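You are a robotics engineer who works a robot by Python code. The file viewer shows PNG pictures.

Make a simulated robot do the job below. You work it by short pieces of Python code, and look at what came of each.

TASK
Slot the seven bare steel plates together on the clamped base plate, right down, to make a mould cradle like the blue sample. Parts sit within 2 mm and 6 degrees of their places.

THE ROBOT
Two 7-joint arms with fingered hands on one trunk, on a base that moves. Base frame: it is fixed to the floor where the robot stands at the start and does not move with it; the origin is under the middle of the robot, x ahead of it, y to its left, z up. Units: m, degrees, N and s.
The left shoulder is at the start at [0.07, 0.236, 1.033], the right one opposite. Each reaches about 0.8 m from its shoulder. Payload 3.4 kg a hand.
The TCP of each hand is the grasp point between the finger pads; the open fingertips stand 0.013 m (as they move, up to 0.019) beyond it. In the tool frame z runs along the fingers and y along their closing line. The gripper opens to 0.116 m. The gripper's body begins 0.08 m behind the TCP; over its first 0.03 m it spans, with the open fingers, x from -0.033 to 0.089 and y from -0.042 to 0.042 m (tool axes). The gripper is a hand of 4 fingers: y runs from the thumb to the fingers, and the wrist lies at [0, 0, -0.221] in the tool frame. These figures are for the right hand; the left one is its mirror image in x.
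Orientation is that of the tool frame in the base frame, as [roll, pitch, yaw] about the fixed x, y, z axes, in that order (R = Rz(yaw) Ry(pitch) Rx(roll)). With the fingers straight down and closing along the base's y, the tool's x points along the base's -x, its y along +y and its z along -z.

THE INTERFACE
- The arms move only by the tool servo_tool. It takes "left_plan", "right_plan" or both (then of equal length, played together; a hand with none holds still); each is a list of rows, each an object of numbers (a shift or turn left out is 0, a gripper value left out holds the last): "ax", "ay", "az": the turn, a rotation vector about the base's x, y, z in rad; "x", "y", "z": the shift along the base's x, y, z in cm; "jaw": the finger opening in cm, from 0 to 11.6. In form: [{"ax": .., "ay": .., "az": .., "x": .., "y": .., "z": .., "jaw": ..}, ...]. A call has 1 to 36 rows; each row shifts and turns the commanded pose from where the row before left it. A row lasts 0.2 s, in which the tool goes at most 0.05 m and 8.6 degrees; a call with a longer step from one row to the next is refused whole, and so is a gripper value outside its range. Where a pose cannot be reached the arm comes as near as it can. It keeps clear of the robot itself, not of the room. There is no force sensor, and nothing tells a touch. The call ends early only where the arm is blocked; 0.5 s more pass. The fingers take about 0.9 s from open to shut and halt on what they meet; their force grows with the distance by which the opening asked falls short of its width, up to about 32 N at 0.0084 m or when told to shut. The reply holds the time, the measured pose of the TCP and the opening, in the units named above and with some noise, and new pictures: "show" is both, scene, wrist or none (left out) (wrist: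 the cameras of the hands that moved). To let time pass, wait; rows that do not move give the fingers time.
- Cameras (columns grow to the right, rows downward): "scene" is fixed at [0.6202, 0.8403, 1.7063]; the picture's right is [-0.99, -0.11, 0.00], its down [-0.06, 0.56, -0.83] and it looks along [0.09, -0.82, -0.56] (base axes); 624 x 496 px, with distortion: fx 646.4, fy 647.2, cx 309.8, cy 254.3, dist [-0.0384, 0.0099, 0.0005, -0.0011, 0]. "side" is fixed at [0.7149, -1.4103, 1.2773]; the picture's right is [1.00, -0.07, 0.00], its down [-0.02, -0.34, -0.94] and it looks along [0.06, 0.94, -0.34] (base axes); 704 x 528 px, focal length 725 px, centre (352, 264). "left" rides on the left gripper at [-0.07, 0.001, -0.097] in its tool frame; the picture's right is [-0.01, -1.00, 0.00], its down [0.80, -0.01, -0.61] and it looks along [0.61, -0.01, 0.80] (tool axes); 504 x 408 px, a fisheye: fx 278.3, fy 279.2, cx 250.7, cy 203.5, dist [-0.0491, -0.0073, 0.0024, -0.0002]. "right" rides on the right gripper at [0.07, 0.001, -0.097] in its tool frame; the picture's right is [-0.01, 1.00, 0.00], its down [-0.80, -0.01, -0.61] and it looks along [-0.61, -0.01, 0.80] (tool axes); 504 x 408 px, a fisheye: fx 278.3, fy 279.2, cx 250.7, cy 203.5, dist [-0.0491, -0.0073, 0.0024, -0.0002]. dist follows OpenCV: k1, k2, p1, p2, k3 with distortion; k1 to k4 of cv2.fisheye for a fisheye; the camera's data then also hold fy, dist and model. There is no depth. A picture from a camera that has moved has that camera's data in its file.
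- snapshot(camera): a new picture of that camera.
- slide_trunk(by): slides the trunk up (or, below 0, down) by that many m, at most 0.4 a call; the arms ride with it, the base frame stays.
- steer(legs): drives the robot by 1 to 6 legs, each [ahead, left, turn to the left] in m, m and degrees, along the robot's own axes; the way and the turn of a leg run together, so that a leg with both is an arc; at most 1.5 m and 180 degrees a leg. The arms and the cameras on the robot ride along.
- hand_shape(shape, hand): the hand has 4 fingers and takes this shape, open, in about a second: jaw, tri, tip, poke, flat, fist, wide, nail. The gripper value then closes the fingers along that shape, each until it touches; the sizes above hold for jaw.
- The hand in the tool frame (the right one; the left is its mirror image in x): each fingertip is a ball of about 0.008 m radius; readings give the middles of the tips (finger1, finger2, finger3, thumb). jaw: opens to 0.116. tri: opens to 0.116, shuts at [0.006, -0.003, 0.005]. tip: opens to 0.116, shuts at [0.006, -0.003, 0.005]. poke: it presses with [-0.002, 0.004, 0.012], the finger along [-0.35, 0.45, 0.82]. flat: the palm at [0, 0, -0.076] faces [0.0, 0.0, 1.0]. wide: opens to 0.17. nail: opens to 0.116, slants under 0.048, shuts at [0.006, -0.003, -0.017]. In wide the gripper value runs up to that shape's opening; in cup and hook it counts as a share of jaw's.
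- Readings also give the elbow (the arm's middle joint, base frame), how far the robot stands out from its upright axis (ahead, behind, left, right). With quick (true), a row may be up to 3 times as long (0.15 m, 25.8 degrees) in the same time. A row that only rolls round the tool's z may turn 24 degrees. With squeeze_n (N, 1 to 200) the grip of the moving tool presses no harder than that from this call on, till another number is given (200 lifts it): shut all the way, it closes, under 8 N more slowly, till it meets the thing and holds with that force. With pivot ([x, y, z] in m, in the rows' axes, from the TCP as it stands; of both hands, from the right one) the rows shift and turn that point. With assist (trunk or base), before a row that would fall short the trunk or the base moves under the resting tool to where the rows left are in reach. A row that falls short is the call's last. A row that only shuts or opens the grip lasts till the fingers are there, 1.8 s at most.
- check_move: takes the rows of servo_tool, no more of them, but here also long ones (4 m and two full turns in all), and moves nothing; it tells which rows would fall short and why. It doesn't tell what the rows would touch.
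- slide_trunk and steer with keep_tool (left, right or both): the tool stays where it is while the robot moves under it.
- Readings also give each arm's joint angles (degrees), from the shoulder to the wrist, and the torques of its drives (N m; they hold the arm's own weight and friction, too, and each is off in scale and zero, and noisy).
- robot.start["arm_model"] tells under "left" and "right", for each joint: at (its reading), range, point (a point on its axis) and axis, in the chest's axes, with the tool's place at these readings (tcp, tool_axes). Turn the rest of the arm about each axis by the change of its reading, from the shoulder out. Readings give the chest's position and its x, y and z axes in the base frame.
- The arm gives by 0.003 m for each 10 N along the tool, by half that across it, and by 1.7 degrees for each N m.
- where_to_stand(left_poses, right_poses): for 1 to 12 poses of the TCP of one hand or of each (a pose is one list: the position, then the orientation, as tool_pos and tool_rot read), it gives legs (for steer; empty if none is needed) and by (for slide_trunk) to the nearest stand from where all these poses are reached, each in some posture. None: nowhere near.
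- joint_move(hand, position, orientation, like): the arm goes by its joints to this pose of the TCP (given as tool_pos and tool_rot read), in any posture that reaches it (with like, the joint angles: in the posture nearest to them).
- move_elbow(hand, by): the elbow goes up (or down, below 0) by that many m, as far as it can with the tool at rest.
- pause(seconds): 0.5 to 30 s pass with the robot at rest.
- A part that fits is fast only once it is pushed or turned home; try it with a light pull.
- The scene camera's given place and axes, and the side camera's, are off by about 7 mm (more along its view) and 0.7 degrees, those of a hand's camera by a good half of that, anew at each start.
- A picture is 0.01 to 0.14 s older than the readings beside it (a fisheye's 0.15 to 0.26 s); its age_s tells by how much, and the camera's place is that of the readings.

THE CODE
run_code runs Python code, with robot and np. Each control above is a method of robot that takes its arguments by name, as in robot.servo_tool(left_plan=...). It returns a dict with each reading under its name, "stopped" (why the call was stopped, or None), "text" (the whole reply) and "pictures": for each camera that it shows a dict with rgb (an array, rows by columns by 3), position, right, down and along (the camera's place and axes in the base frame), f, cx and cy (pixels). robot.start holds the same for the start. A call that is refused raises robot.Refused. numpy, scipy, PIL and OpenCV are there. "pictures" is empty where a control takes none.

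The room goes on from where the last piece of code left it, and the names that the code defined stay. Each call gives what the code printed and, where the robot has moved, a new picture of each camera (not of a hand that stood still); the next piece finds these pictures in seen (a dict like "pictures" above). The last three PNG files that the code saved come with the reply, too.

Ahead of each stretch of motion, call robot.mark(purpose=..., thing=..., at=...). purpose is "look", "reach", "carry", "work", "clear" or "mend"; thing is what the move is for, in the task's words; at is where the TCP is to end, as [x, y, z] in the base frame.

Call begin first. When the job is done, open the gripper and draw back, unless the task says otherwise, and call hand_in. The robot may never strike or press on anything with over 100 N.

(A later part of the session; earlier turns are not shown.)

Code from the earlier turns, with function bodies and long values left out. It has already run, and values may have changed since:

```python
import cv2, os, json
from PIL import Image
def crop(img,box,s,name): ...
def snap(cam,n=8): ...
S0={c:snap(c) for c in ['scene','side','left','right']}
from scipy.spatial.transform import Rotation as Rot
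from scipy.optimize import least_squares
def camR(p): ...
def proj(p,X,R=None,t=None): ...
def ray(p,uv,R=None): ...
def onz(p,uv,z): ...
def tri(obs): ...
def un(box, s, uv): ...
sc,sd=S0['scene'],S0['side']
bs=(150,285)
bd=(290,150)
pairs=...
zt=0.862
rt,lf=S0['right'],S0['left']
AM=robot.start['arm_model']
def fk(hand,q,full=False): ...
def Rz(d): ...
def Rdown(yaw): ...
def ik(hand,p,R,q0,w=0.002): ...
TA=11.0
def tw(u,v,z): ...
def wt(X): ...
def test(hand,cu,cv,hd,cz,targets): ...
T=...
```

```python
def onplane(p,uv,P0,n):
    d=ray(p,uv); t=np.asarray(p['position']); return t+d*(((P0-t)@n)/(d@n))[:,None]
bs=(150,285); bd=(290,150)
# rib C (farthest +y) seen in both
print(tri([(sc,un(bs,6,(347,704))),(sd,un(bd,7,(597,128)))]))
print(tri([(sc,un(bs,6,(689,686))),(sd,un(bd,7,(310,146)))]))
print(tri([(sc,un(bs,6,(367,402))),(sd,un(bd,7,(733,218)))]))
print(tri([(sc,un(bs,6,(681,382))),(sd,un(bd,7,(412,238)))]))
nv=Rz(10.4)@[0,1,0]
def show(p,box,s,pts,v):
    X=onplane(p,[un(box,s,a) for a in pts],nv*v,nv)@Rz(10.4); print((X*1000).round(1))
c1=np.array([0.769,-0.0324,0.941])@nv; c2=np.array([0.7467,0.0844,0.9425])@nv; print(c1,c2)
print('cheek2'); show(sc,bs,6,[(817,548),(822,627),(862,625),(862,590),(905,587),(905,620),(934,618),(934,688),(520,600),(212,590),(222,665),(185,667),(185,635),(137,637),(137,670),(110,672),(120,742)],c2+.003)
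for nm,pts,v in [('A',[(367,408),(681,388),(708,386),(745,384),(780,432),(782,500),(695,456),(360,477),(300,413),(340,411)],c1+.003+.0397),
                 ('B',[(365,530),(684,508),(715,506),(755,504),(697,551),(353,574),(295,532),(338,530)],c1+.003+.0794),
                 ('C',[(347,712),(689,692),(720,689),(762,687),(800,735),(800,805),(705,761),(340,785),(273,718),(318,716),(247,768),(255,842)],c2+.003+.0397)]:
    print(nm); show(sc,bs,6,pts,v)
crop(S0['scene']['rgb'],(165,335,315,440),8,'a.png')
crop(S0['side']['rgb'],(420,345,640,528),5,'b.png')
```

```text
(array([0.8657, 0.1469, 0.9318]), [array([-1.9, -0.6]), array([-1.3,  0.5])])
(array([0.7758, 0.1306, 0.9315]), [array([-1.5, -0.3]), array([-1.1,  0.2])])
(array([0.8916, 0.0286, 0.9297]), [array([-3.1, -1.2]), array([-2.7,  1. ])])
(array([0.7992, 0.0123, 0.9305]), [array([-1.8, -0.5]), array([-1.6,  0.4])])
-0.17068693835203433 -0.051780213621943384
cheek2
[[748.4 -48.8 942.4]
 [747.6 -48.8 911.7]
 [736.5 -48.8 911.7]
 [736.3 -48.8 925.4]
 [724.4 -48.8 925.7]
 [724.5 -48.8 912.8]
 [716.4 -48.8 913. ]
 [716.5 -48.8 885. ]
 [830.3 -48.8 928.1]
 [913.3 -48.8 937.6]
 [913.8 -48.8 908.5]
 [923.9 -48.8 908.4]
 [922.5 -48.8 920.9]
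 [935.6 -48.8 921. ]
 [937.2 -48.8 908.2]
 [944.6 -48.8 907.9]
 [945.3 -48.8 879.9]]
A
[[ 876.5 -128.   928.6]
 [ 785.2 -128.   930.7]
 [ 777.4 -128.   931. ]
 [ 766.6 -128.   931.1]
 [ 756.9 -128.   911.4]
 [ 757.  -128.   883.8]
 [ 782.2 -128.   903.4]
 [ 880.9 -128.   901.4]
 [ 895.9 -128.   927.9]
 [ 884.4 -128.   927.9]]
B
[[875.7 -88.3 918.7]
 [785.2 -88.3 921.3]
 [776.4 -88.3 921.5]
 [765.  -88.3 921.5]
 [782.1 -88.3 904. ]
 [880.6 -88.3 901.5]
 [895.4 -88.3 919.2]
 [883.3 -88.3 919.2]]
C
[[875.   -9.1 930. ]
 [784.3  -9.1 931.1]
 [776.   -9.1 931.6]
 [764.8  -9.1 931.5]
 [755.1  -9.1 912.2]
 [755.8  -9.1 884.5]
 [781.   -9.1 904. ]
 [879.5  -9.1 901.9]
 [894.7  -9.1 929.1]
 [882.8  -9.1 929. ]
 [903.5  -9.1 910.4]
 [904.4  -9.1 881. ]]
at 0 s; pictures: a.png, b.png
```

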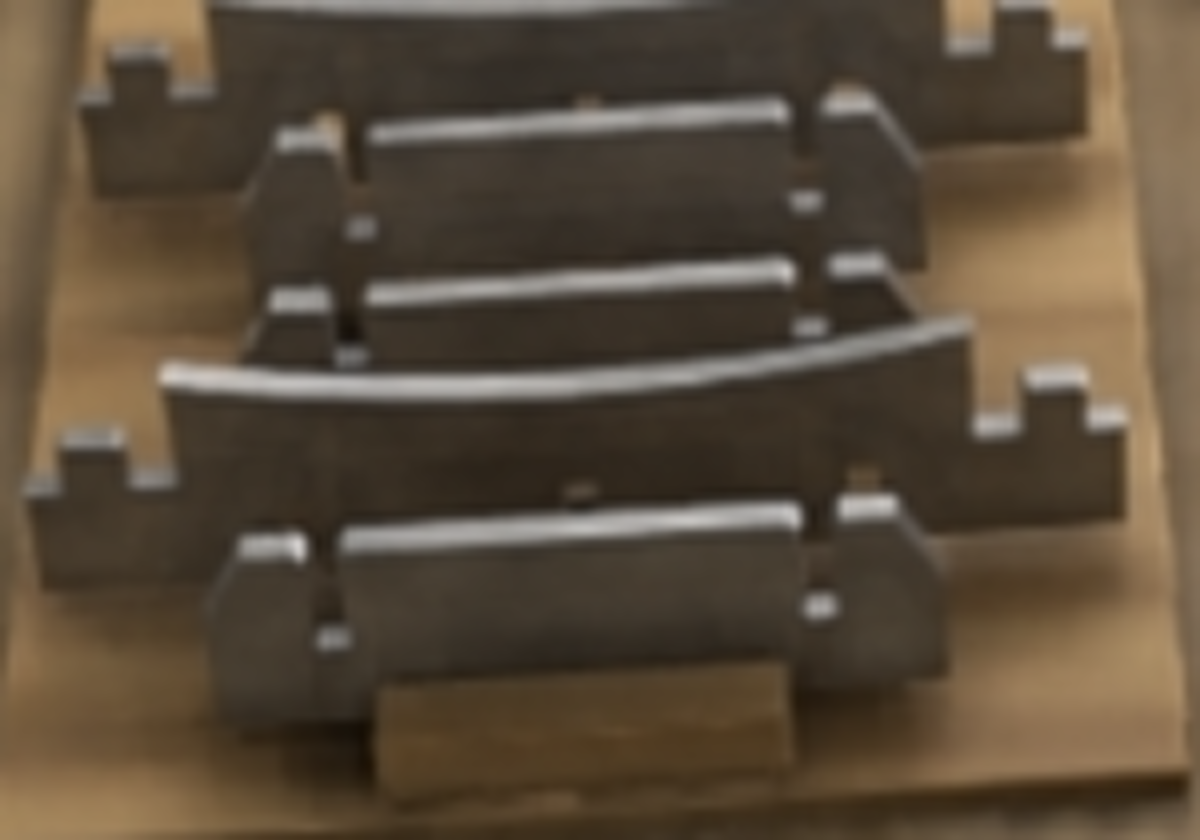

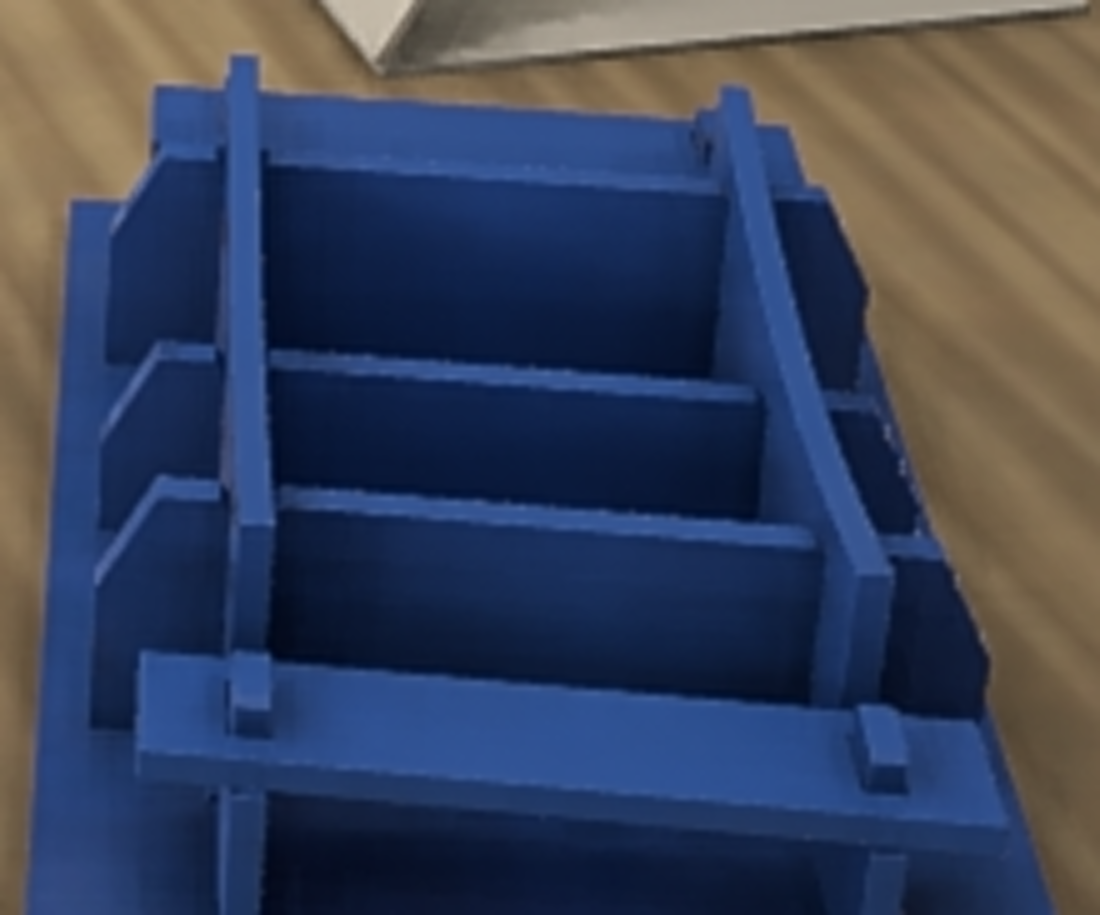

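```python
LOG=[]
def brief(r,h='left'):
    print('t',r.get('time_s'),'stopped',r['stopped'],'pos',r[h+'_tool_pos'],'rot',r[h+'_tool_rot'],'w',r[h+'_gripper_width'])
    print(' q',r[h+'_joint angles'],'tau',r[h+'_joint torques'],'chest',r['chest position'],'base',r['robot x, y, heading'])
d=tw(0.17,-0.40,0)[:2]-np.array([-0.0015,-0.0005]); th=np.radians(-29.3)
d=Rz(-0.3)[:2,:2]@d
V=np.array([[np.sin(th),-(1-np.cos(th))],[1-np.cos(th),np.sin(th)]])/th
v=np.linalg.solve(V,d); print(v)
robot.mark(purpose='reach',thing='steel plates in the rack and the base plate',at=[0.80,-0.467,1.131])
r=robot.slide_trunk(by=0.18,keep_tool='left'); brief(r)
r=robot.steer(legs=[[float(v[0]),float(v[1]),-29.3]]); print(r['text'])
```

```text
[ 0.3298 -0.291 ]
t 3.3 stopped None pos [0.5385, 0.1754, 1.1298] rot [-180.0, -0.2, -179.9] w 0.1158
 q [126.8, 28.2, -121.6, 76.1, -56.3, 87.3, -52.0] tau [11.96, -0.5, 4.89, -2.17, -0.17, -0.13, 0.03] chest [0.0032, -0.0001, 1.2128] base [-0.0015, -0.0005, 0.3]
time_s: 6.1
left_tool_pos: [0.8022, -0.4604, 1.1319]
left_tool_rot: [-179.8, 0.1, 151.1]
left_gripper_width: 0.1158
left_shape: jaw
left_fingertips: [[-0.0194, 0.0664, 0.0052], [0.0186, 0.0654, 0.0044], [0.0193, -0.0652, 0.0041], [-0.0185, -0.0661, 0.0048]]
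left_joint angles: [126.9, 28.3, -121.6, 76.3, -56.3, 87.3, -51.9]
left_joint torques: [12.18, -1.45, 5.13, -2.53, -0.06, 0.0, -0.03]
left_elbow: [0.6576, -0.1936, 1.3523]
right_tool_pos: [0.4582, -0.7069, 1.3495]
right_tool_rot: [-180.0, 0.1, 151.0]
right_gripper_width: 0.116
right_shape: jaw
right_fingertips: [[0.0187, 0.0653, 0.0049], [-0.019, 0.0662, 0.0048], [-0.0192, -0.0659, 0.0048], [0.0189, -0.0663, 0.0045]]
right_joint angles: [-9.0, 146.5, 47.8, 87.3, -30.7, 109.6, 128.9]
right_joint torques: [3.57, 1.96, 1.9, -3.07, -0.16, -0.05, -0.1]
right_elbow: [0.1801, -0.7415, 1.4482]
trunk travel left (down, up): [-0.719, 0.221]
robot x, y, heading: [0.2475, -0.3557, -29.2]
stands out: [0.632, 0.263, 0.424, 0.445]
chest position: [0.2493, -0.3568, 1.2136]
chest axes: [[0.8749, -0.4843, -0.0009], [0.4843, 0.8749, -0.0016], [0.0016, 0.0009, 1.0]]
at 6 s; pictures: scene, right, left, side
```

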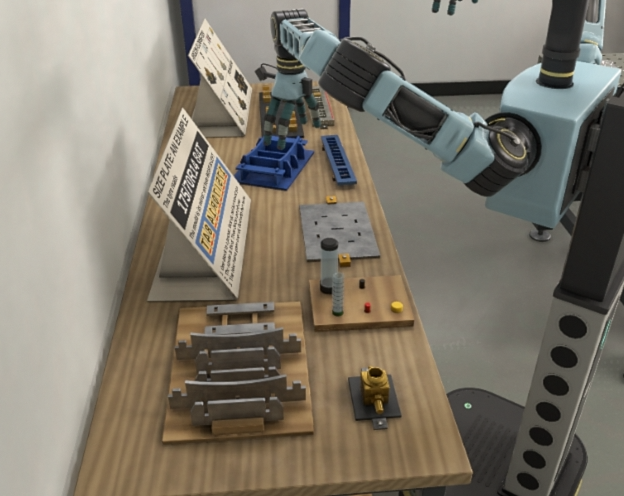

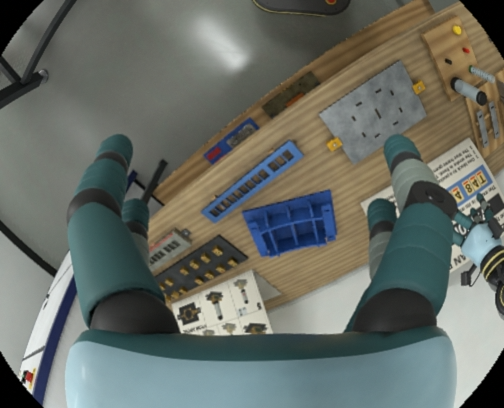

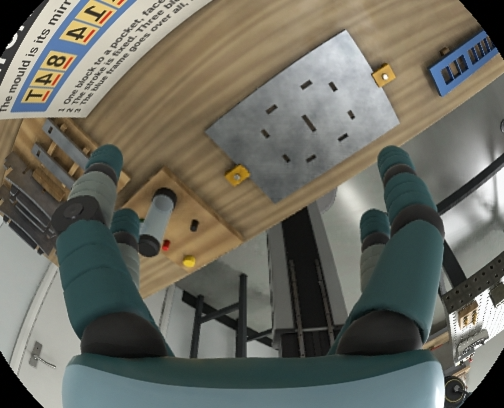

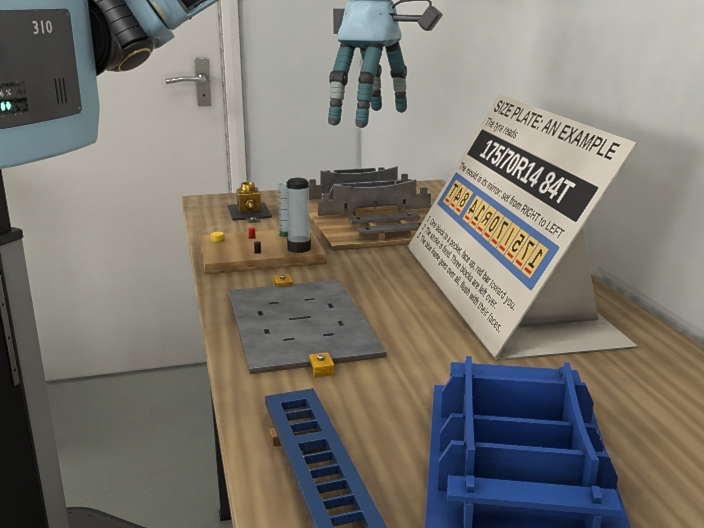

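```python
R1=r
def snap(cam,n=8):
    acc=None; ps=[]; Ms=[]
    for i in range(n):
        p=robot.snapshot(camera=cam)['pictures'][cam]
        a=p['rgb'].astype(np.float32)
        acc=a if acc is None else acc+a
        ps.append(p['position']); Ms.append([p['right'],p['down'],p['along']])
    q=dict(p); q['rgb']=np.clip(acc/n+0.5,0,255).astype(np.uint8); q['f32']=acc/n
    q['position']=np.mean(ps,0); M=np.mean(Ms,0); q['right'],q['down'],q['along']=M; q['ps']=np.array(ps); q['Ms']=np.array(Ms)
    return q
S1={c:snap(c,10) for c in ['scene','side','left','right']}
print(S1['left']['ps'], S1['left']['Ms'][:,2])
crop(S1['left']['rgb'],(195,20,410,215),5,'a.png')
crop(S1['side']['rgb'],(310,0,450,140),7,'b.png')
crop(S1['right']['rgb'],(230,50,440,270),5,'c.png')
```

```text
[[ 0.8635 -0.4953  1.2281]
 [ 0.8635 -0.4953  1.2281]
 [ 0.8635 -0.4953  1.2281]
 [ 0.8635 -0.4953  1.2281]
 [ 0.8635 -0.4953  1.2281]
 [ 0.8635 -0.4953  1.2281]
 [ 0.8635 -0.4953  1.2281]
 [ 0.8635 -0.4953  1.2281]
 [ 0.8635 -0.4953  1.2281]
 [ 0.8635 -0.4953  1.2281]] [[-0.5325  0.2869 -0.7964]
 [-0.5325  0.2869 -0.7964]
 [-0.5325  0.2869 -0.7964]
 [-0.5325  0.2869 -0.7964]
 [-0.5325  0.2869 -0.7964]
 [-0.5325  0.2869 -0.7964]
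 [-0.5325  0.2869 -0.7964]
 [-0.5325  0.2869 -0.7964]
 [-0.5325  0.2869 -0.7964]
 [-0.5325  0.2869 -0.7964]]
at 6 s; pictures: a.png, b.png, c.png
```

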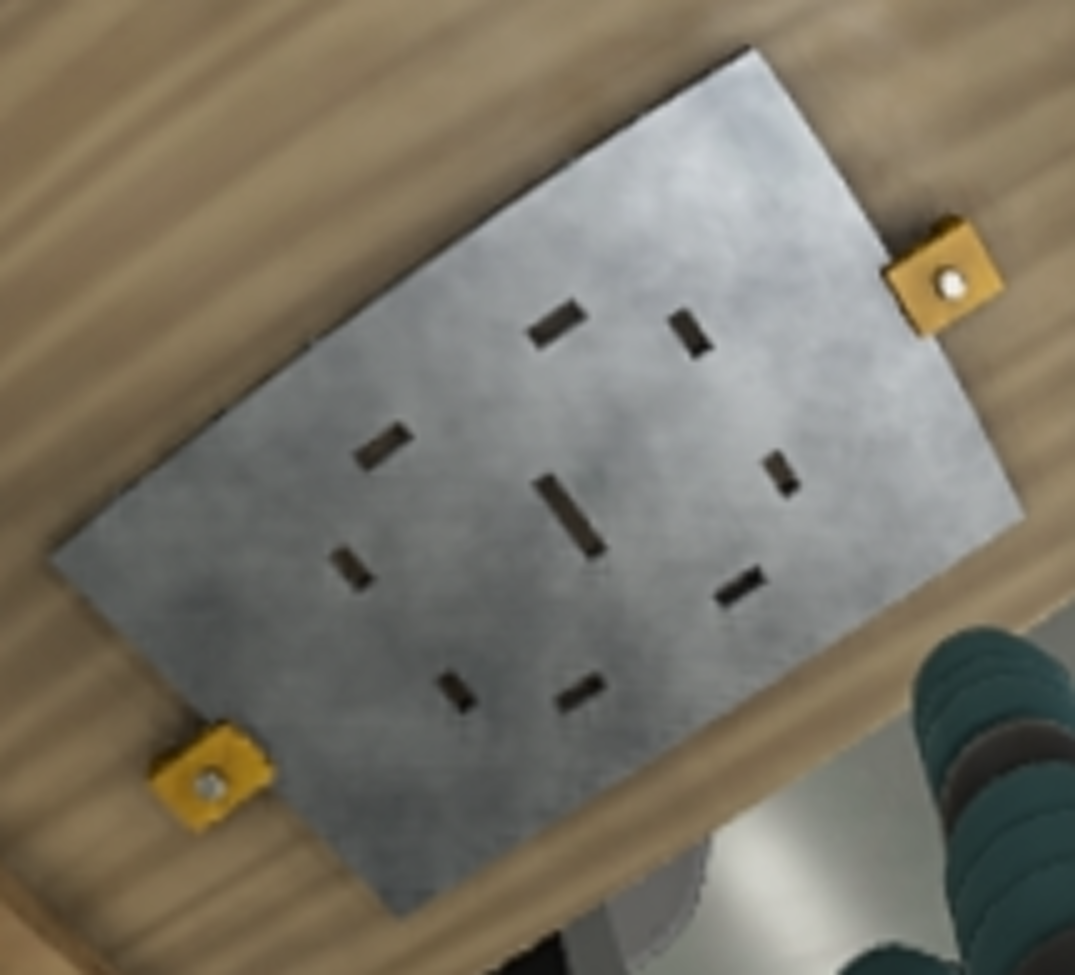

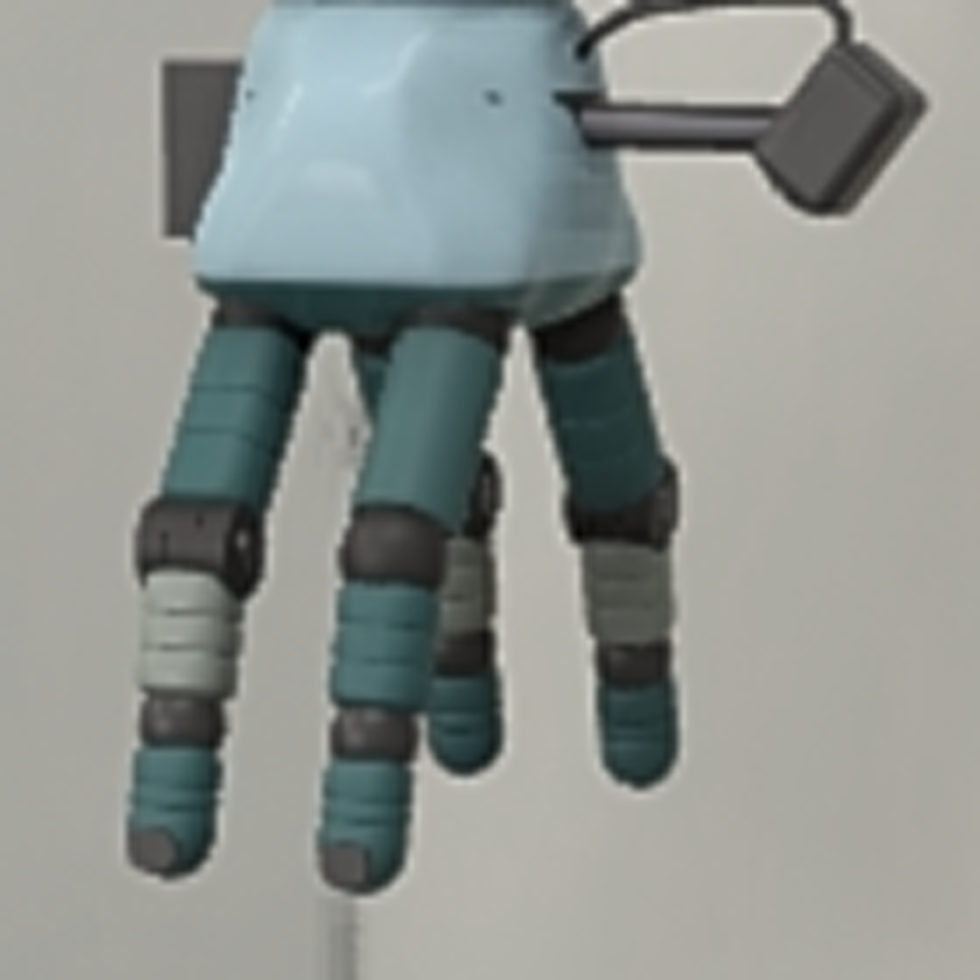

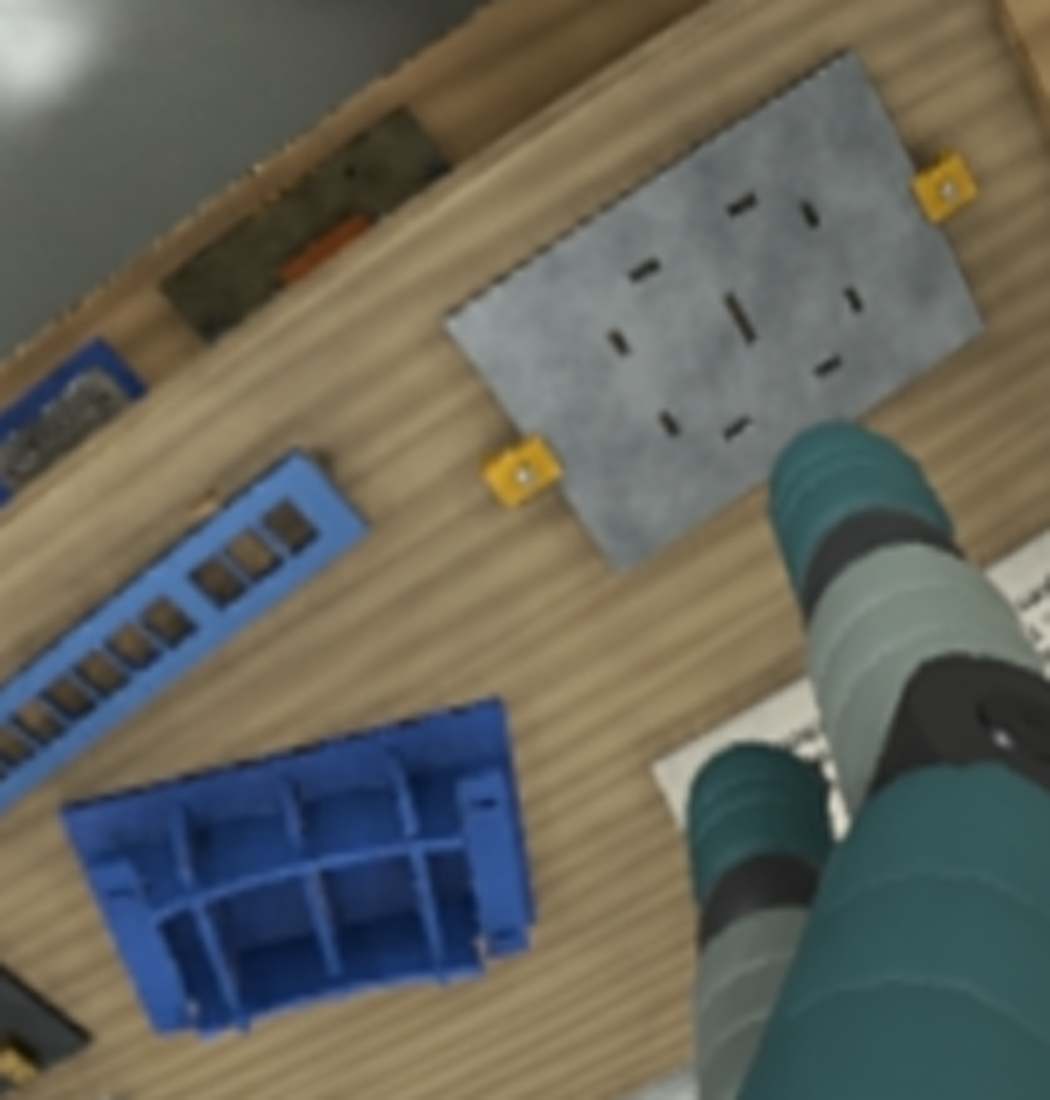

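```python
from scipy.ndimage import map_coordinates, gaussian_filter
def T4(R=np.eye(3),t=(0,0,0)):
    T=np.eye(4); T[:3,:3]=R; T[:3,3]=t; return T
def X6(x): return T4(Rot.from_rotvec(np.radians(x[3:6])).as_matrix(),np.array(x[:3])/1000)
def inv(T): return np.linalg.inv(T)
def ap(T,X): return np.asarray(X)@T[:3,:3].T+T[:3,3]
def camT(p): return T4(camR(p).T,p['position'])   # camera->world
def projT(p,Tc,X): return proj(p,X,Tc[:3,:3].T,Tc[:3,3])
def to6(T): return np.r_[T[:3,3]*1000,np.degrees(Rot.from_matrix(T[:3,:3]).as_rotvec())]
def toolT(r,h='left'): return T4(Rot.from_euler('xyz',r[h+'_tool_rot'],degrees=True).as_matrix(),r[h+'_tool_pos'])
# base plate frame: x = u (across), y = v (along), z up, origin at top face centre
def rect(cx,cy,lx,ly,z=0): return np.array([[cx-lx/2,cy-ly/2,z],[cx+lx/2,cy-ly/2,z],[cx+lx/2,cy+ly/2,z],[cx-lx/2,cy+ly/2,z]])/1000
def slots(g):
    L=[(0,0,g['lc'],g['w'])]
    for sy in (-1,1):
        for sx in (-1,1): L.append((sx*g['rt'],sy*g['rp'],g['l'],g['w']))
    for sx in (-1,1):
        for sy in (-1,1): L.append((sx*g['cp'],sy*g['ct'],g['w'],g['l2']))
    return L
G=dict(W=170.,L=250.,lc=33.,w=7.,rt=26.,rp=60.,l=17.,cp=50.,ct=30.,l2=19.)
def centroid(p,uv,poly,pad=3):
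    g=p['f32'].mean(2); m=np.zeros(g.shape,np.uint8)
    cv2.fillConvexPoly(m,np.round(poly*16).astype(np.int32),1,shift=4)
    k=lambda n: cv2.getStructuringElement(cv2.MORPH_ELLIPSE,(2*n+1,2*n+1))
    a=cv2.dilate(m,k(pad))>0; b=(cv2.dilate(m,k(pad+2))>0)&~a
    bg=np.median(g[b]); lo=g[a].min()
    w=np.clip((bg-g)/(bg-lo)-0.15,0,0.6)*a
    yy,xx=np.mgrid[:g.shape[0],:g.shape[1]]
    return np.array([(w*xx).sum(),(w*yy).sum()])/w.sum()
def pnp(p,X,uv,T0):
    s=least_squares(lambda x:(projT(p,T0@X6(x),X)-uv).ravel(),np.zeros(6)); return T0@X6(s.x),s.fun
TB=T4(Rz(11.9),(0.7037,-0.4954,0.8674))
C9=np.array([[a,b,0] for a,b,_,_ in slots(G)])/1000
def overlay(p,curves,box,s,name,pts=None):
    x0,y0,x1,y1=box
    c=cv2.resize(p['rgb'][y0:y1,x0:x1],None,fx=s,fy=s,interpolation=cv2.INTER_CUBIC).copy()
    f=lambda uv:np.round(((uv-[x0,y0]+.5)*s-.5)*16).astype(np.int32)
    for uv in curves: cv2.polylines(c,[f(uv)],False,(255,0,0),1,cv2.LINE_AA,4)
    if pts is not None:
        for P_,col in pts:
            for a in f(np.atleast_2d(P_)): cv2.circle(c,tuple(int(b) for b in a),20,col,-1,cv2.LINE_AA,4)
    if name: Image.fromarray(c).save(name)
    return c
CEN={}
init={'left':([un((195,20),5,a) for a in [(570,516),(782,473),(691,333),(456,692),(352,568),(740,586),(581,693),(557,324),(384,447)]]),
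      'right':([un((230,50),5,a) for a in [(740,318),(619,342),(669,423),(809,214),(853,299),(644,269),(741,205),(736,428),(828,365)]]),
      'side':([un((215,260),6,a) for a in [(510,348),(442,476),(680,447),(353,258),(568,236),(311,428),(271,319),(754,379),(693,274)]]),
      'scene':([un((220,120),6,a) for a in [(705,653),(748,572),(625,579),(787,727),(655,735),(815,606),(836,684),(576,619),(589,696)]])}
for c in init:
    p=S1[c]; out=[]
    for (a,b,lx,ly),uv in zip(slots(G),init[c]):
        poly=proj(p,ap(TB,rect(a,b,lx,ly))); poly+=uv-poly.mean(0)
        out.append(centroid(p,uv,poly,2))
    CEN[c]=np.array(out)
    print(c,'offset to nominal',(CEN[c]-proj(p,ap(TB,C9))).mean(0))
    print((ap(inv(TB),onz(p,CEN[c],0.8674))*1000)[:,:2].round(1).tolist())
```

```text
left offset to nominal [ 3.916  -4.1159]
[[2.0, -8.1], [-24.4, -66.0], [26.1, -66.8], [-22.6, 50.3], [27.6, 49.4], [-47.1, -36.6], [-46.2, 21.6], [49.8, -38.2], [50.7, 20.5]]
right offset to nominal [-2.8922 -1.0116]
[[-7.0, -5.2], [-33.8, -63.8], [18.3, -64.5], [-31.3, 53.7], [20.0, 53.1], [-56.4, -33.5], [-55.1, 25.4], [41.2, -36.2], [43.0, 23.9]]
side offset to nominal [-0.3241  0.1282]
[[-0.4, -0.0], [-27.9, -61.6], [24.5, -62.0], [-25.7, 61.8], [26.8, 61.1], [-51.2, -30.2], [-50.2, 31.2], [49.1, -32.1], [50.7, 30.1]]
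scene offset to nominal [-0.412  -0.1812]
[[1.8, -0.5], [-26.3, -62.9], [26.0, -60.9], [-25.1, 57.3], [29.9, 65.1], [-49.8, -31.5], [-49.0, 28.1], [49.7, -32.0], [50.5, 28.7]]
at 6 s; pictures: none, as the robot has not moved
```

```python
TL0=toolT(robot.start); TR0=toolT(robot.start,'right'); TL1=toolT(R1); TR1=toolT(R1,'right')
HE={'left':inv(TL1)@camT(S1['left']),'right':inv(TR1)@camT(S1['right'])}
print(HE['left'],'\n',inv(TL0)@camT(S0['left']))
def ballcurve(p,Tc,C,rad,n=60):
    d=C-Tc[:3,3]; D=np.linalg.norm(d); d/=D
    a=np.cross(d,[0.3,0.5,0.81]); a/=np.linalg.norm(a); b=np.cross(d,a); t=np.linspace(0,2*np.pi,n)
    k=rad*np.sqrt(1-(rad/D)**2)
    return projT(p,Tc,C-d*rad**2/D+k*(np.outer(np.cos(t),a)+np.outer(np.sin(t),b)))
tipsL=np.array(R1['left_fingertips']); tipsR=np.array(R1['right_fingertips'])
overlay(S1['left'],[ballcurve(S1['left'],camT(S1['left']),c,.008) for c in ap(TL1,tipsL)],(60,120,450,280),3,'a.png')
overlay(S1['side'],[ballcurve(S1['side'],camT(S1['side']),c,.008) for c in ap(TL1,tipsL)],(315,70,425,140),9,'b.png')
overlay(S0['scene'],[ballcurve(S0['scene'],camT(S0['scene']),c,.008) for c in np.r_[ap(TL0,tipsL),ap(TR0,tipsR)]],(390,140,580,400),4,'c.png')
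```

```text
[[-0.008   0.7952  0.6062 -0.0707]
 [-1.     -0.0075 -0.0034 -0.0013]
 [ 0.0019 -0.6062  0.7953 -0.0961]
 [ 0.      0.      0.      1.    ]] 
 [[-0.0086  0.7949  0.6067 -0.0707]
 [-1.     -0.0072 -0.0046 -0.0008]
 [ 0.0007 -0.6067  0.7949 -0.0971]
 [ 0.      0.      0.      1.    ]]
at 6 s; pictures: a.png, b.png, c.png
```

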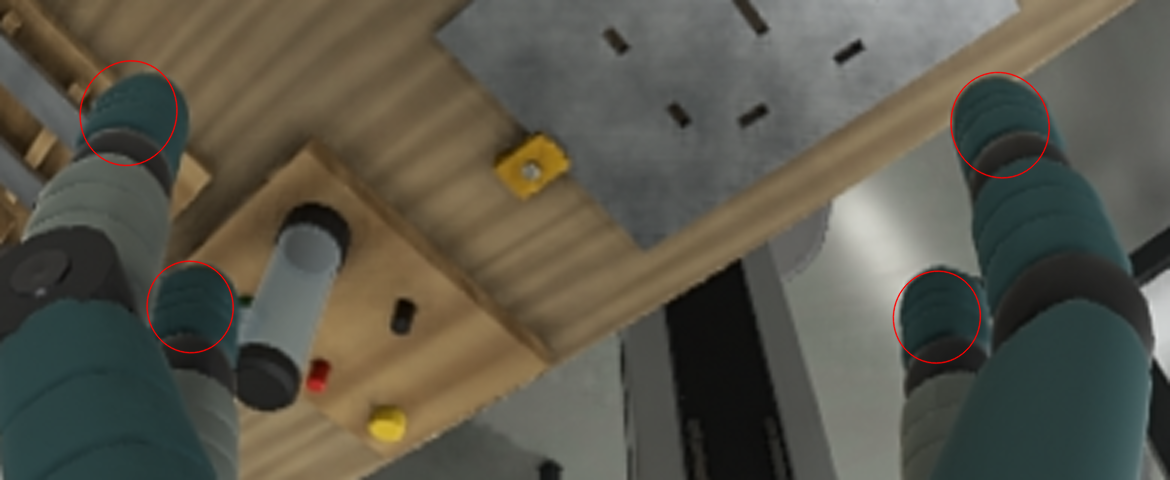

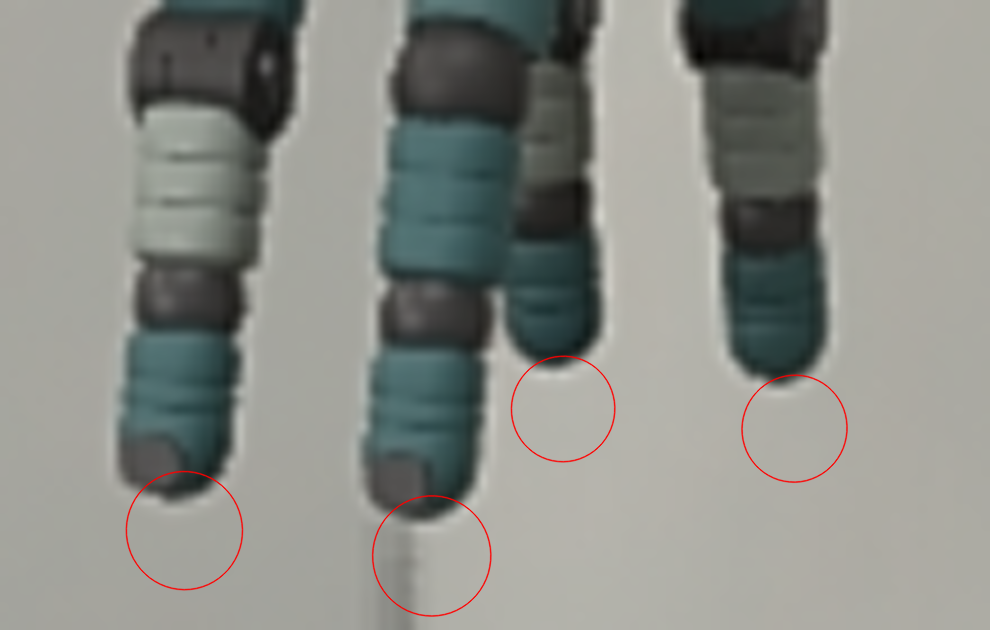

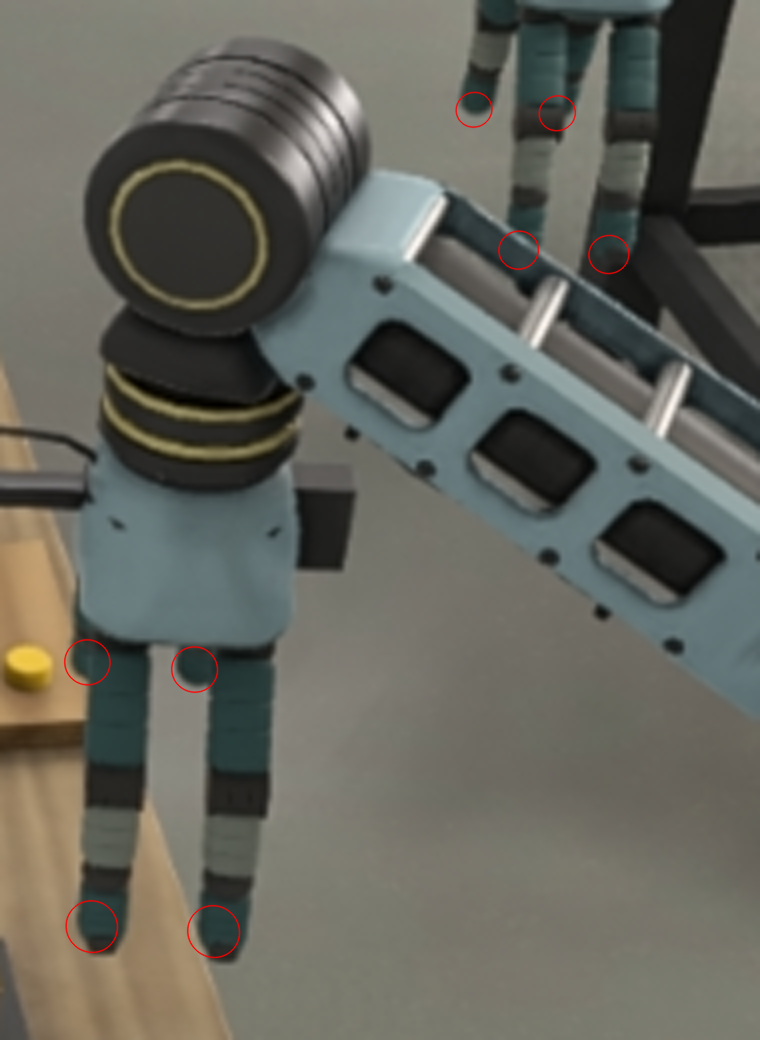

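```python
def prof(p,uv,n,R,step=0.25,tang=(-0.7,0,0.7)):
    s=np.arange(-R,R+1e-6,step); t=np.c_[-n[:,1],n[:,0]]; out=0
    for k in tang:
        P_=uv[:,None,:]+n[:,None,:]*s[None,:,None]+t[:,None,:]*k
        if 'spl' not in p:
            from scipy.ndimage import spline_filter
            p['spl']=[spline_filter(p['f32'][:,:,c].astype(float),3) for c in range(3)]
        out=out+np.stack([map_coordinates(p['spl'][c],[P_[...,1],P_[...,0]],order=3,prefilter=False,mode='nearest') for c in range(3)],-1)
    return s,out/len(tang)
from scipy.ndimage import gaussian_filter1d
def findedge(p,uv,n,R=3,sig=0.5,sign=None,prior=None):
    s,I=prof(p,uv,n,R+1.5)
    g=gaussian_filter1d(I,sig/0.25,axis=1,order=1)/0.25
    m=np.linalg.norm(g,axis=2)/np.sqrt(3)
    if sign is not None:
        m=np.where(np.asarray(sign).reshape(-1,1)*g.mean(2)>=0,m,0)
    pk=(m[:,1:-1]>=m[:,:-2])&(m[:,1:-1]>m[:,2:])&(np.abs(s[1:-1])<=R)
    sc_=m[:,1:-1]*pk*np.exp(-0.5*(s[1:-1]/(prior or R))**2)
    i=sc_.argmax(1)+1; k=np.arange(len(uv))
    a,b,c=m[k,i-1],m[k,i],m[k,i+1]
    off=s[i]+0.25*np.clip(0.5*(a-c)/np.minimum(a-2*b+c,-1e-9),-1,1)
    return off,np.where(sc_.max(1)>0,b,0)
NOM=np.array([[-.019,.066,.005],[.019,.066,.005],[.019,-.066,.005],[-.019,-.066,.005]])
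def tipedges(p,c0,r0,a0,a1,R=2.5):
    c=np.array(c0,float); r=r0
    t=np.radians(np.linspace(a0,a1,25)); n=np.c_[np.cos(t),np.sin(t)]
    for it in range(3):
        off,st=findedge(p,c+r*n,n,R); E=c+(r+off)[:,None]*n
        s=least_squares(lambda x:np.r_[np.linalg.norm(E-x[:2],axis=1)-x[2],.5*(x[2]-r0)],[*c,r],loss='soft_l1',f_scale=.2); c,r=s.x[:2],s.x[2]
    ok=np.abs(s.fun[:-1])<0.6
    return c,r,E[ok]
TIP=[]
for uv,r0,j in [((176,441),6.2,2),((421,462),6.3,3),((553,316),5.4,1),((778,330),5.5,0)]:
    c,r_,E=tipedges(S1['side'],un((315,70),9,uv),r0,0,180 if j<2 else 95); print('side',c,r_,len(E)); TIP.append(('side',TL1,NOM[j],E))
for uv,r0,j,a0,a1 in [((141,117),15.5,0,200,360),((196,304),14.5,1,190,330),((999,123),16,3,180,330),((942,308),14.5,2,170,290)]:
    c,r_,E=tipedges(S1['left'],un((60,120),3,uv),r0,a0,a1); print('left',c,r_,len(E)); TIP.append(('left',TL1,NOM[j],E))
overlay(S1['left'],[],(60,120,450,280),3,'a.png',[(e[3],(255,0,0)) for e in TIP if e[0]=='left'])
overlay(S1['side'],[],(315,70,425,140),9,'b.png',[(e[3],(255,0,0)) for e in TIP if e[0]=='side'])
crop(S1['scene']['rgb'],(250,100,330,160),12,'c.png')
```

```text
side [333.5254 118.4102] 6.650938135806435 25
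side [360.9411 120.7751] 6.598817769709784 25
side [375.9102 104.7709] 5.4549486925798805 23
side [400.8192 106.5881] 5.425075739660682 25
left [107.1931 159.2432] 15.378843837539826 20
left [125.2711 221.6437] 13.89208760512459 23
left [391.9496 160.051 ] 15.083224995689266 24
left [373.5583 222.6758] 14.061954930675835 25
at 6 s; pictures: a.png, b.png, c.png
```

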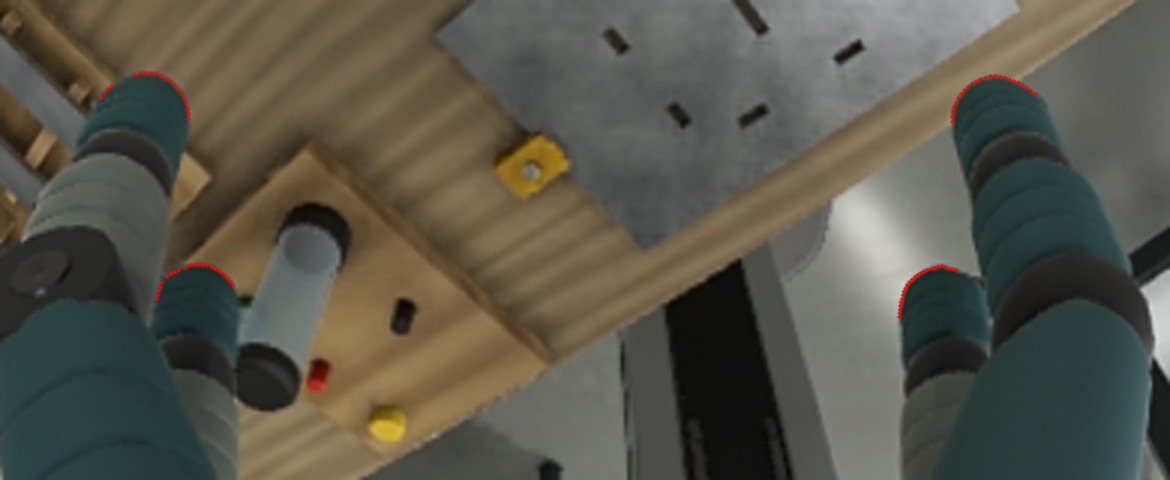

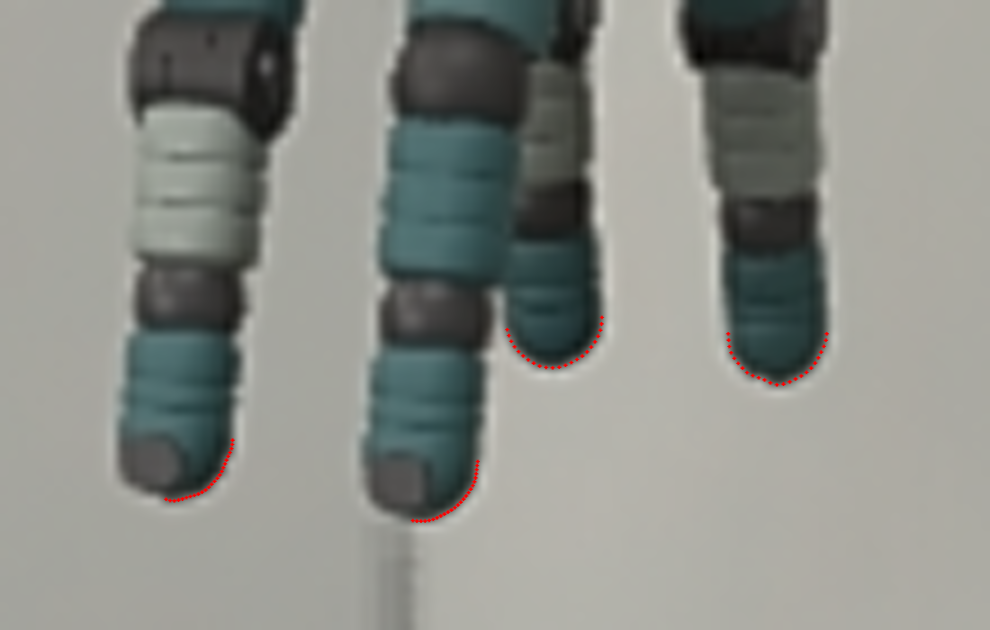

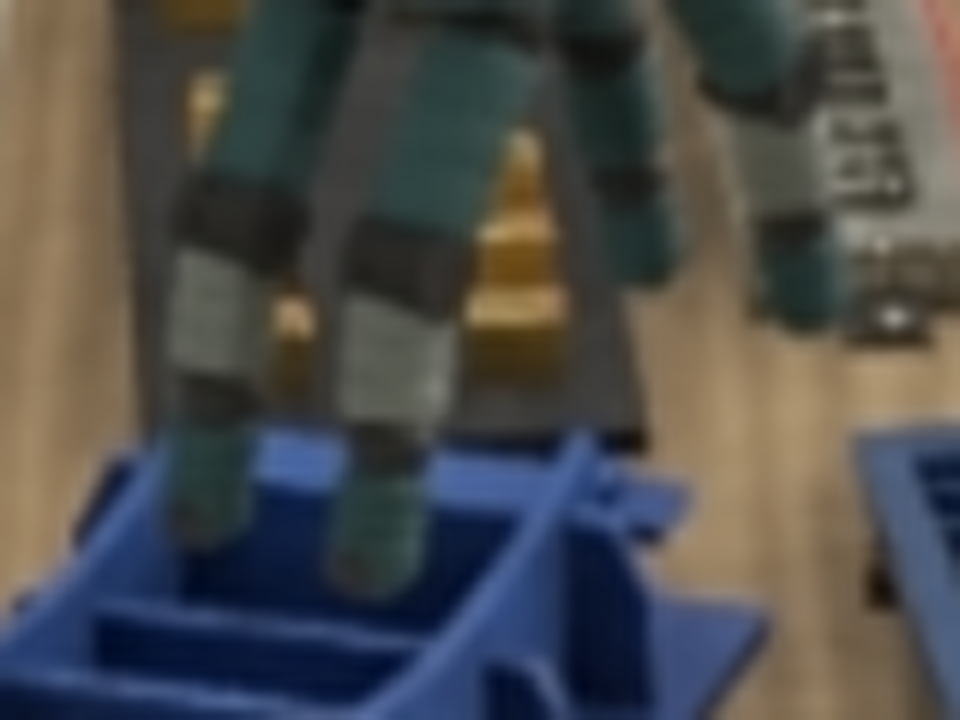

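```python
HEn={'left':T4(camR(dict(right=[-0.0083,-1,0.0013],down=[0.795,-0.0073,-0.6065],along=[0.6065,-0.004,0.795])).T,(-0.0707,-0.001,-0.0966))}
TC={'scene':camT(S1['scene']),'side':camT(S1['side'])}
bs=(150,285); bd=(290,150)
free={'ch1a':[('scene',un(bs,6,(797,260))),('side',un(bd,7,(305,243)))],
'ch1b':[('scene',un(bs,6,(245,290))),('side',un(bd,7,(880,207)))],
'ch2a':[('scene',un(bs,6,(817,541))),('side',un(bd,7,(216,146)))],
'ch2b':[('scene',un(bs,6,(212,578))),('side',un(bd,7,(752,116)))],
'board':[('scene',un(bs,6,(900,100))),('side',un(bd,7,(298,675))),('right0',un((235,230),7,(110,203)))],
't1a':[('scene',un(bs,6,(692,126))),('side',un(bd,7,(541,549))),('right0',un((235,230),7,(240,369)))],
't2a':[('scene',un(bs,6,(693,252))),('side',un(bd,7,(478,480))),('right0',un((235,230),7,(424,346)))],
't2b':[('scene',un(bs,6,(384,268))),('side',un(bd,7,(833,451))),('right0',un((235,230),7,(443,497)))],
't1b':[('scene',un(bs,6,(396,143))),('right0',un((235,230),7,(276,518)))],
'Ca':[('scene',un(bs,6,(689,686))),('side',un(bd,7,(310,146)))],
'Cb':[('scene',un(bs,6,(347,704))),('side',un(bd,7,(597,128)))],
}
PIC={'scene':S1['scene'],'side':S1['side'],'left1':S1['left'],'right1':S1['right'],'right0':S0['right']}
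F0=np.array([tri([(PIC[c],uv) for c,uv in o])[0] for o in free.values()])
corn={'left1':[un((195,20),5,a) for a in [(1026,516),(753,45),(50,558),(402,918)]],
'right1':[un((230,50),5,a) for a in [(445,319),(624,573),(986,326),(851,52)]],
'side':[un((215,260),6,a) for a in [(207,655),(1028,550),(742,119),(82,183)]]}
tipc={'side':[(2,(333.53,118.41)),(3,(360.94,120.78)),(1,(375.91,104.77)),(0,(400.82,106.59))],
      'scene':[(0,un((250,100),12,(208,508))),(1,un((250,100),12,(378,553))),(3,un((250,100),12,(638,245))),(2,un((250,100),12,(801,288)))]}
def unpack(x):
    C={'scene':TC['scene']@X6(x[0:6]),'side':TC['side']@X6(x[6:12]),'left1':camT(S1['left'])@X6(x[12:18]),
       'right1':camT(S1['right'])@X6(x[18:24]),'right0':camT(S0['right'])@X6(x[18:24])}
    B=T4(Rz(x[27]),x[24:27]/1000); g=dict(G); g.update(W=x[28],L=x[29],rt=x[30],rp=x[31],cp=x[32],ct=x[33])
    return C,B,g,x[34],x[35:].reshape(-1,3)/1000
def res(x):
    C,B,g,rad,F=unpack(x); o=[]
    c9=ap(B,np.array([[a,b,0] for a,b,_,_ in slots(g)])/1000)
    for c,k in [('scene','scene'),('side','side'),('left1','left'),('right1','right')]:
        e=projT(PIC[c],C[c],c9)-CEN[k]
        if c=='scene': e=e[[0,1,2,5,6,7,8]]
        o.append(e.ravel()/.25)
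    for c in corn: o.append((projT(PIC[c],C[c],ap(B,rect(0,0,g['W'],g['L'])))-corn[c]).ravel()/.5)
    for c in tipc:
        for j,uv in tipc[c]: o.append((projT(PIC[c],C[c],ap(TL1,NOM[j]))[0]-uv)/.7)
    for c,T,tp,E in TIP:
        if c=='left':
            d=ray(PIC['left1'],E,C['left1'][:3,:3].T); w=ap(T,tp)-C['left1'][:3,3]
            o.append((np.linalg.norm(np.cross(d,w),axis=1)*1000-rad)/1.5)
    for X,ob in zip(F,free.values()):
        for c,uv in ob: o.append((projT(PIC[c],C[c],X)[0]-uv)/.7)
    o+= [x[0:3]/[6,6,10],x[3:6]/.6,x[6:9]/[6,6,10],x[9:12]/.6,x[12:15]/3,x[15:18]/.4,x[18:21]/3,x[21:24]/.4,[(rad-7.8)/.3]]
    return np.concatenate(o)
x0=np.r_[np.zeros(24),703.7,-495.4,860,11.5,170,250,26,60,50,30,7.8,F0.ravel()*1000]
s=least_squares(res,x0); x=s.x
print(s.cost,len(s.fun)); print(x[:24].reshape(4,6)); print(x[24:35])
sd_=np.sqrt(np.diag(np.linalg.inv(s.jac.T@s.jac))); print(sd_[12:35])
C,B,g,rad,F=unpack(x)
for k,X in zip(free,F): print(k,X,wt(X))
```

```text
25.654638942653285 277
[[ 4.1162 -5.0456  4.052  -0.305  -0.1667  0.6425]
 [ 1.6061  2.2124  5.4843 -0.5963  0.009   0.073 ]
 [-0.9005 -0.0718 -1.9347  0.2045  0.0039  0.0712]
 [ 0.0905  2.6856 -1.7168 -0.298  -0.284  -0.3458]]
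[ 705.0647 -503.8959  857.8114   10.9788  169.2113  248.386    26.0051   59.8569   49.8586   30.0815    7.8379]
[0.643  0.5747 0.4839 0.158  0.201  0.126  2.2198 2.3481 1.6219 0.1927 0.1911 0.136  0.6428 1.0001 1.0256 0.1211 0.6811 0.8792 0.1362 0.2067 0.1735
 0.1591 0.2507]
ch1a [ 0.7714 -0.0477  0.927 ] [ 0.7481 -0.194   0.927 ]
ch1b [ 0.9353 -0.0178  0.927 ] [ 0.9147 -0.1959  0.927 ]
ch2a [0.7494 0.069  0.9271] [ 0.7488 -0.0753  0.9271]
ch2b [0.9138 0.0995 0.9267] [ 0.916  -0.0767  0.9267]
board [ 0.7613 -0.2125  0.858 ] [ 0.7068 -0.3539  0.858 ]
t1a [ 0.8263 -0.1691  0.8763] [ 0.7788 -0.3237  0.8763]
t2a [ 0.8153 -0.1065  0.8759] [ 0.78   -0.2601  0.8759]
t2b [ 0.9135 -0.0879  0.8765] [ 0.8799 -0.2606  0.8765]
t1b [ 0.9249 -0.1512  0.8761] [ 0.879  -0.3249  0.8761]
Ca [0.7787 0.1153 0.9156] [ 0.7864 -0.0354  0.9156]
Cb [0.8692 0.1316 0.9161] [ 0.8784 -0.0367  0.9161]
at 6 s; pictures: none, as the robot has not moved
```

```python
CAL=dict(C=C,B=B,g=g)
from scipy.spatial.transform import Slerp
CMD={'T':T4(Rdown(-29.0),(0.8022,-0.4604,1.1315)),'jaw':11.6}
def bez(P,t):
    P=[np.array(a,float)*np.ones((len(t),1)) for a in P]
    while len(P)>1: P=[a*(1-t)[:,None]+b*t[:,None] for a,b in zip(P[:-1],P[1:])]
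    return P[0]
def rounded(W,rad=0.05):
    W=[np.array(w,float) for w in W]; out=[W[0][None]]
    for i in range(1,len(W)-1):
        a,b,c=W[i-1],W[i],W[i+1]; r_=rad[i-1] if hasattr(rad,'__len__') else rad
        la,lc=np.linalg.norm(a-b),np.linalg.norm(c-b)
        ra=min(r_,la*(1 if i==1 else .5)); rc=min(r_,lc*(1 if i==len(W)-2 else .5))
        out.append(bez([b+(a-b)/la*ra,b,b+(c-b)/lc*rc],np.linspace(0,1,30)))
    out.append(W[-1][None]); return np.vstack(out)
def plan(W,R1=None,jaw=None,vmax=0.046,v0=0.012,v1=0.008,acc=0.014,rad=0.05,rot=(0,1),jw=(0,1),nmin=1):
    T0=CMD['T']; P_=rounded([T0[:3,3]]+list(W),rad)
    L=np.r_[0,np.cumsum(np.linalg.norm(np.diff(P_,axis=0),axis=1))]; S=L[-1]
    ss=np.linspace(0,S,600); v=np.minimum(vmax,np.minimum(np.sqrt(v0**2+2*acc*ss),np.sqrt(v1**2+2*acc*(S-ss))))
    tt=np.r_[0,np.cumsum(np.diff(ss)/((v[1:]+v[:-1])/2))]; n=max(nmin,int(np.ceil(tt[-1])))
    R0=T0[:3,:3]; R1=R0 if R1 is None else R1; rv=Rot.from_matrix(R1@R0.T).as_rotvec()
    sm=lambda a:(lambda u:0.5*u+0.5*u*u*(3-2*u))(np.clip(a,0,1))
    while True:
        s_=np.interp(np.linspace(0,tt[-1],n+1),tt,ss); f=s_/S if S>1e-9 else np.linspace(0,1,n+1)
        fr=sm((f-rot[0])/(rot[1]-rot[0]))
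        if np.diff(fr).max()*np.degrees(np.linalg.norm(rv))<8.4: break
        n+=1
    Q=np.c_[[np.interp(s_,L,P_[:,k]) for k in range(3)]].T; rows=[]
    fj=np.clip((f-jw[0])/(jw[1]-jw[0]),0,1)
    for i in range(n):
        d=(Q[i+1]-Q[i])*100; a=rv*(fr[i+1]-fr[i])
        row=dict(x=float(d[0]),y=float(d[1]),z=float(d[2]),ax=float(a[0]),ay=float(a[1]),az=float(a[2]))
        if jaw is not None and fj[i+1]>0: row['jaw']=float(CMD['jaw']+(jaw-CMD['jaw'])*fj[i+1])
        rows.append(row)
    return rows
def run(rows,**kw):
    r=robot.servo_tool(left_plan=rows,**kw); T=CMD['T'].copy()
    for w in rows:
        T[:3,3]+=np.array([w.get(k,0) for k in 'xyz'])/100
        T[:3,:3]=Rot.from_rotvec([w.get(k,0) for k in ('ax','ay','az')]).as_matrix()@T[:3,:3]
        if 'jaw' in w: CMD['jaw']=w['jaw']
    CMD['T']=T; M=toolT(r); LOG.append((T.copy(),r)); brief(r)
    print(' meas-cmd mm',((M[:3,3]-T[:3,3])*1000).round(1),'deg',np.degrees(Rot.from_matrix(M[:3,:3]@T[:3,:3].T).as_rotvec()).round(2))
    if r['stopped']: print(r['text'])
    return r
rows=plan([(0.80,-0.15,1.10),(0.824,0.1235,1.03),(0.824,0.1235,0.98)],Rdown(10.4),jaw=2.4,rad=[.15,.06],rot=(0,.85),jw=(.3,.85))
print(len(rows)); ck=robot.check_move(left_plan=rows); print(ck['text'])
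```

```text
16
every row is in reach
left fingertips at the last pose, as now bent (base frame): [[0.831, 0.189, 0.975], [0.793, 0.182, 0.975], [0.817, 0.052, 0.975], [0.855, 0.059, 0.975]]
at 6 s; pictures: scene, side
```

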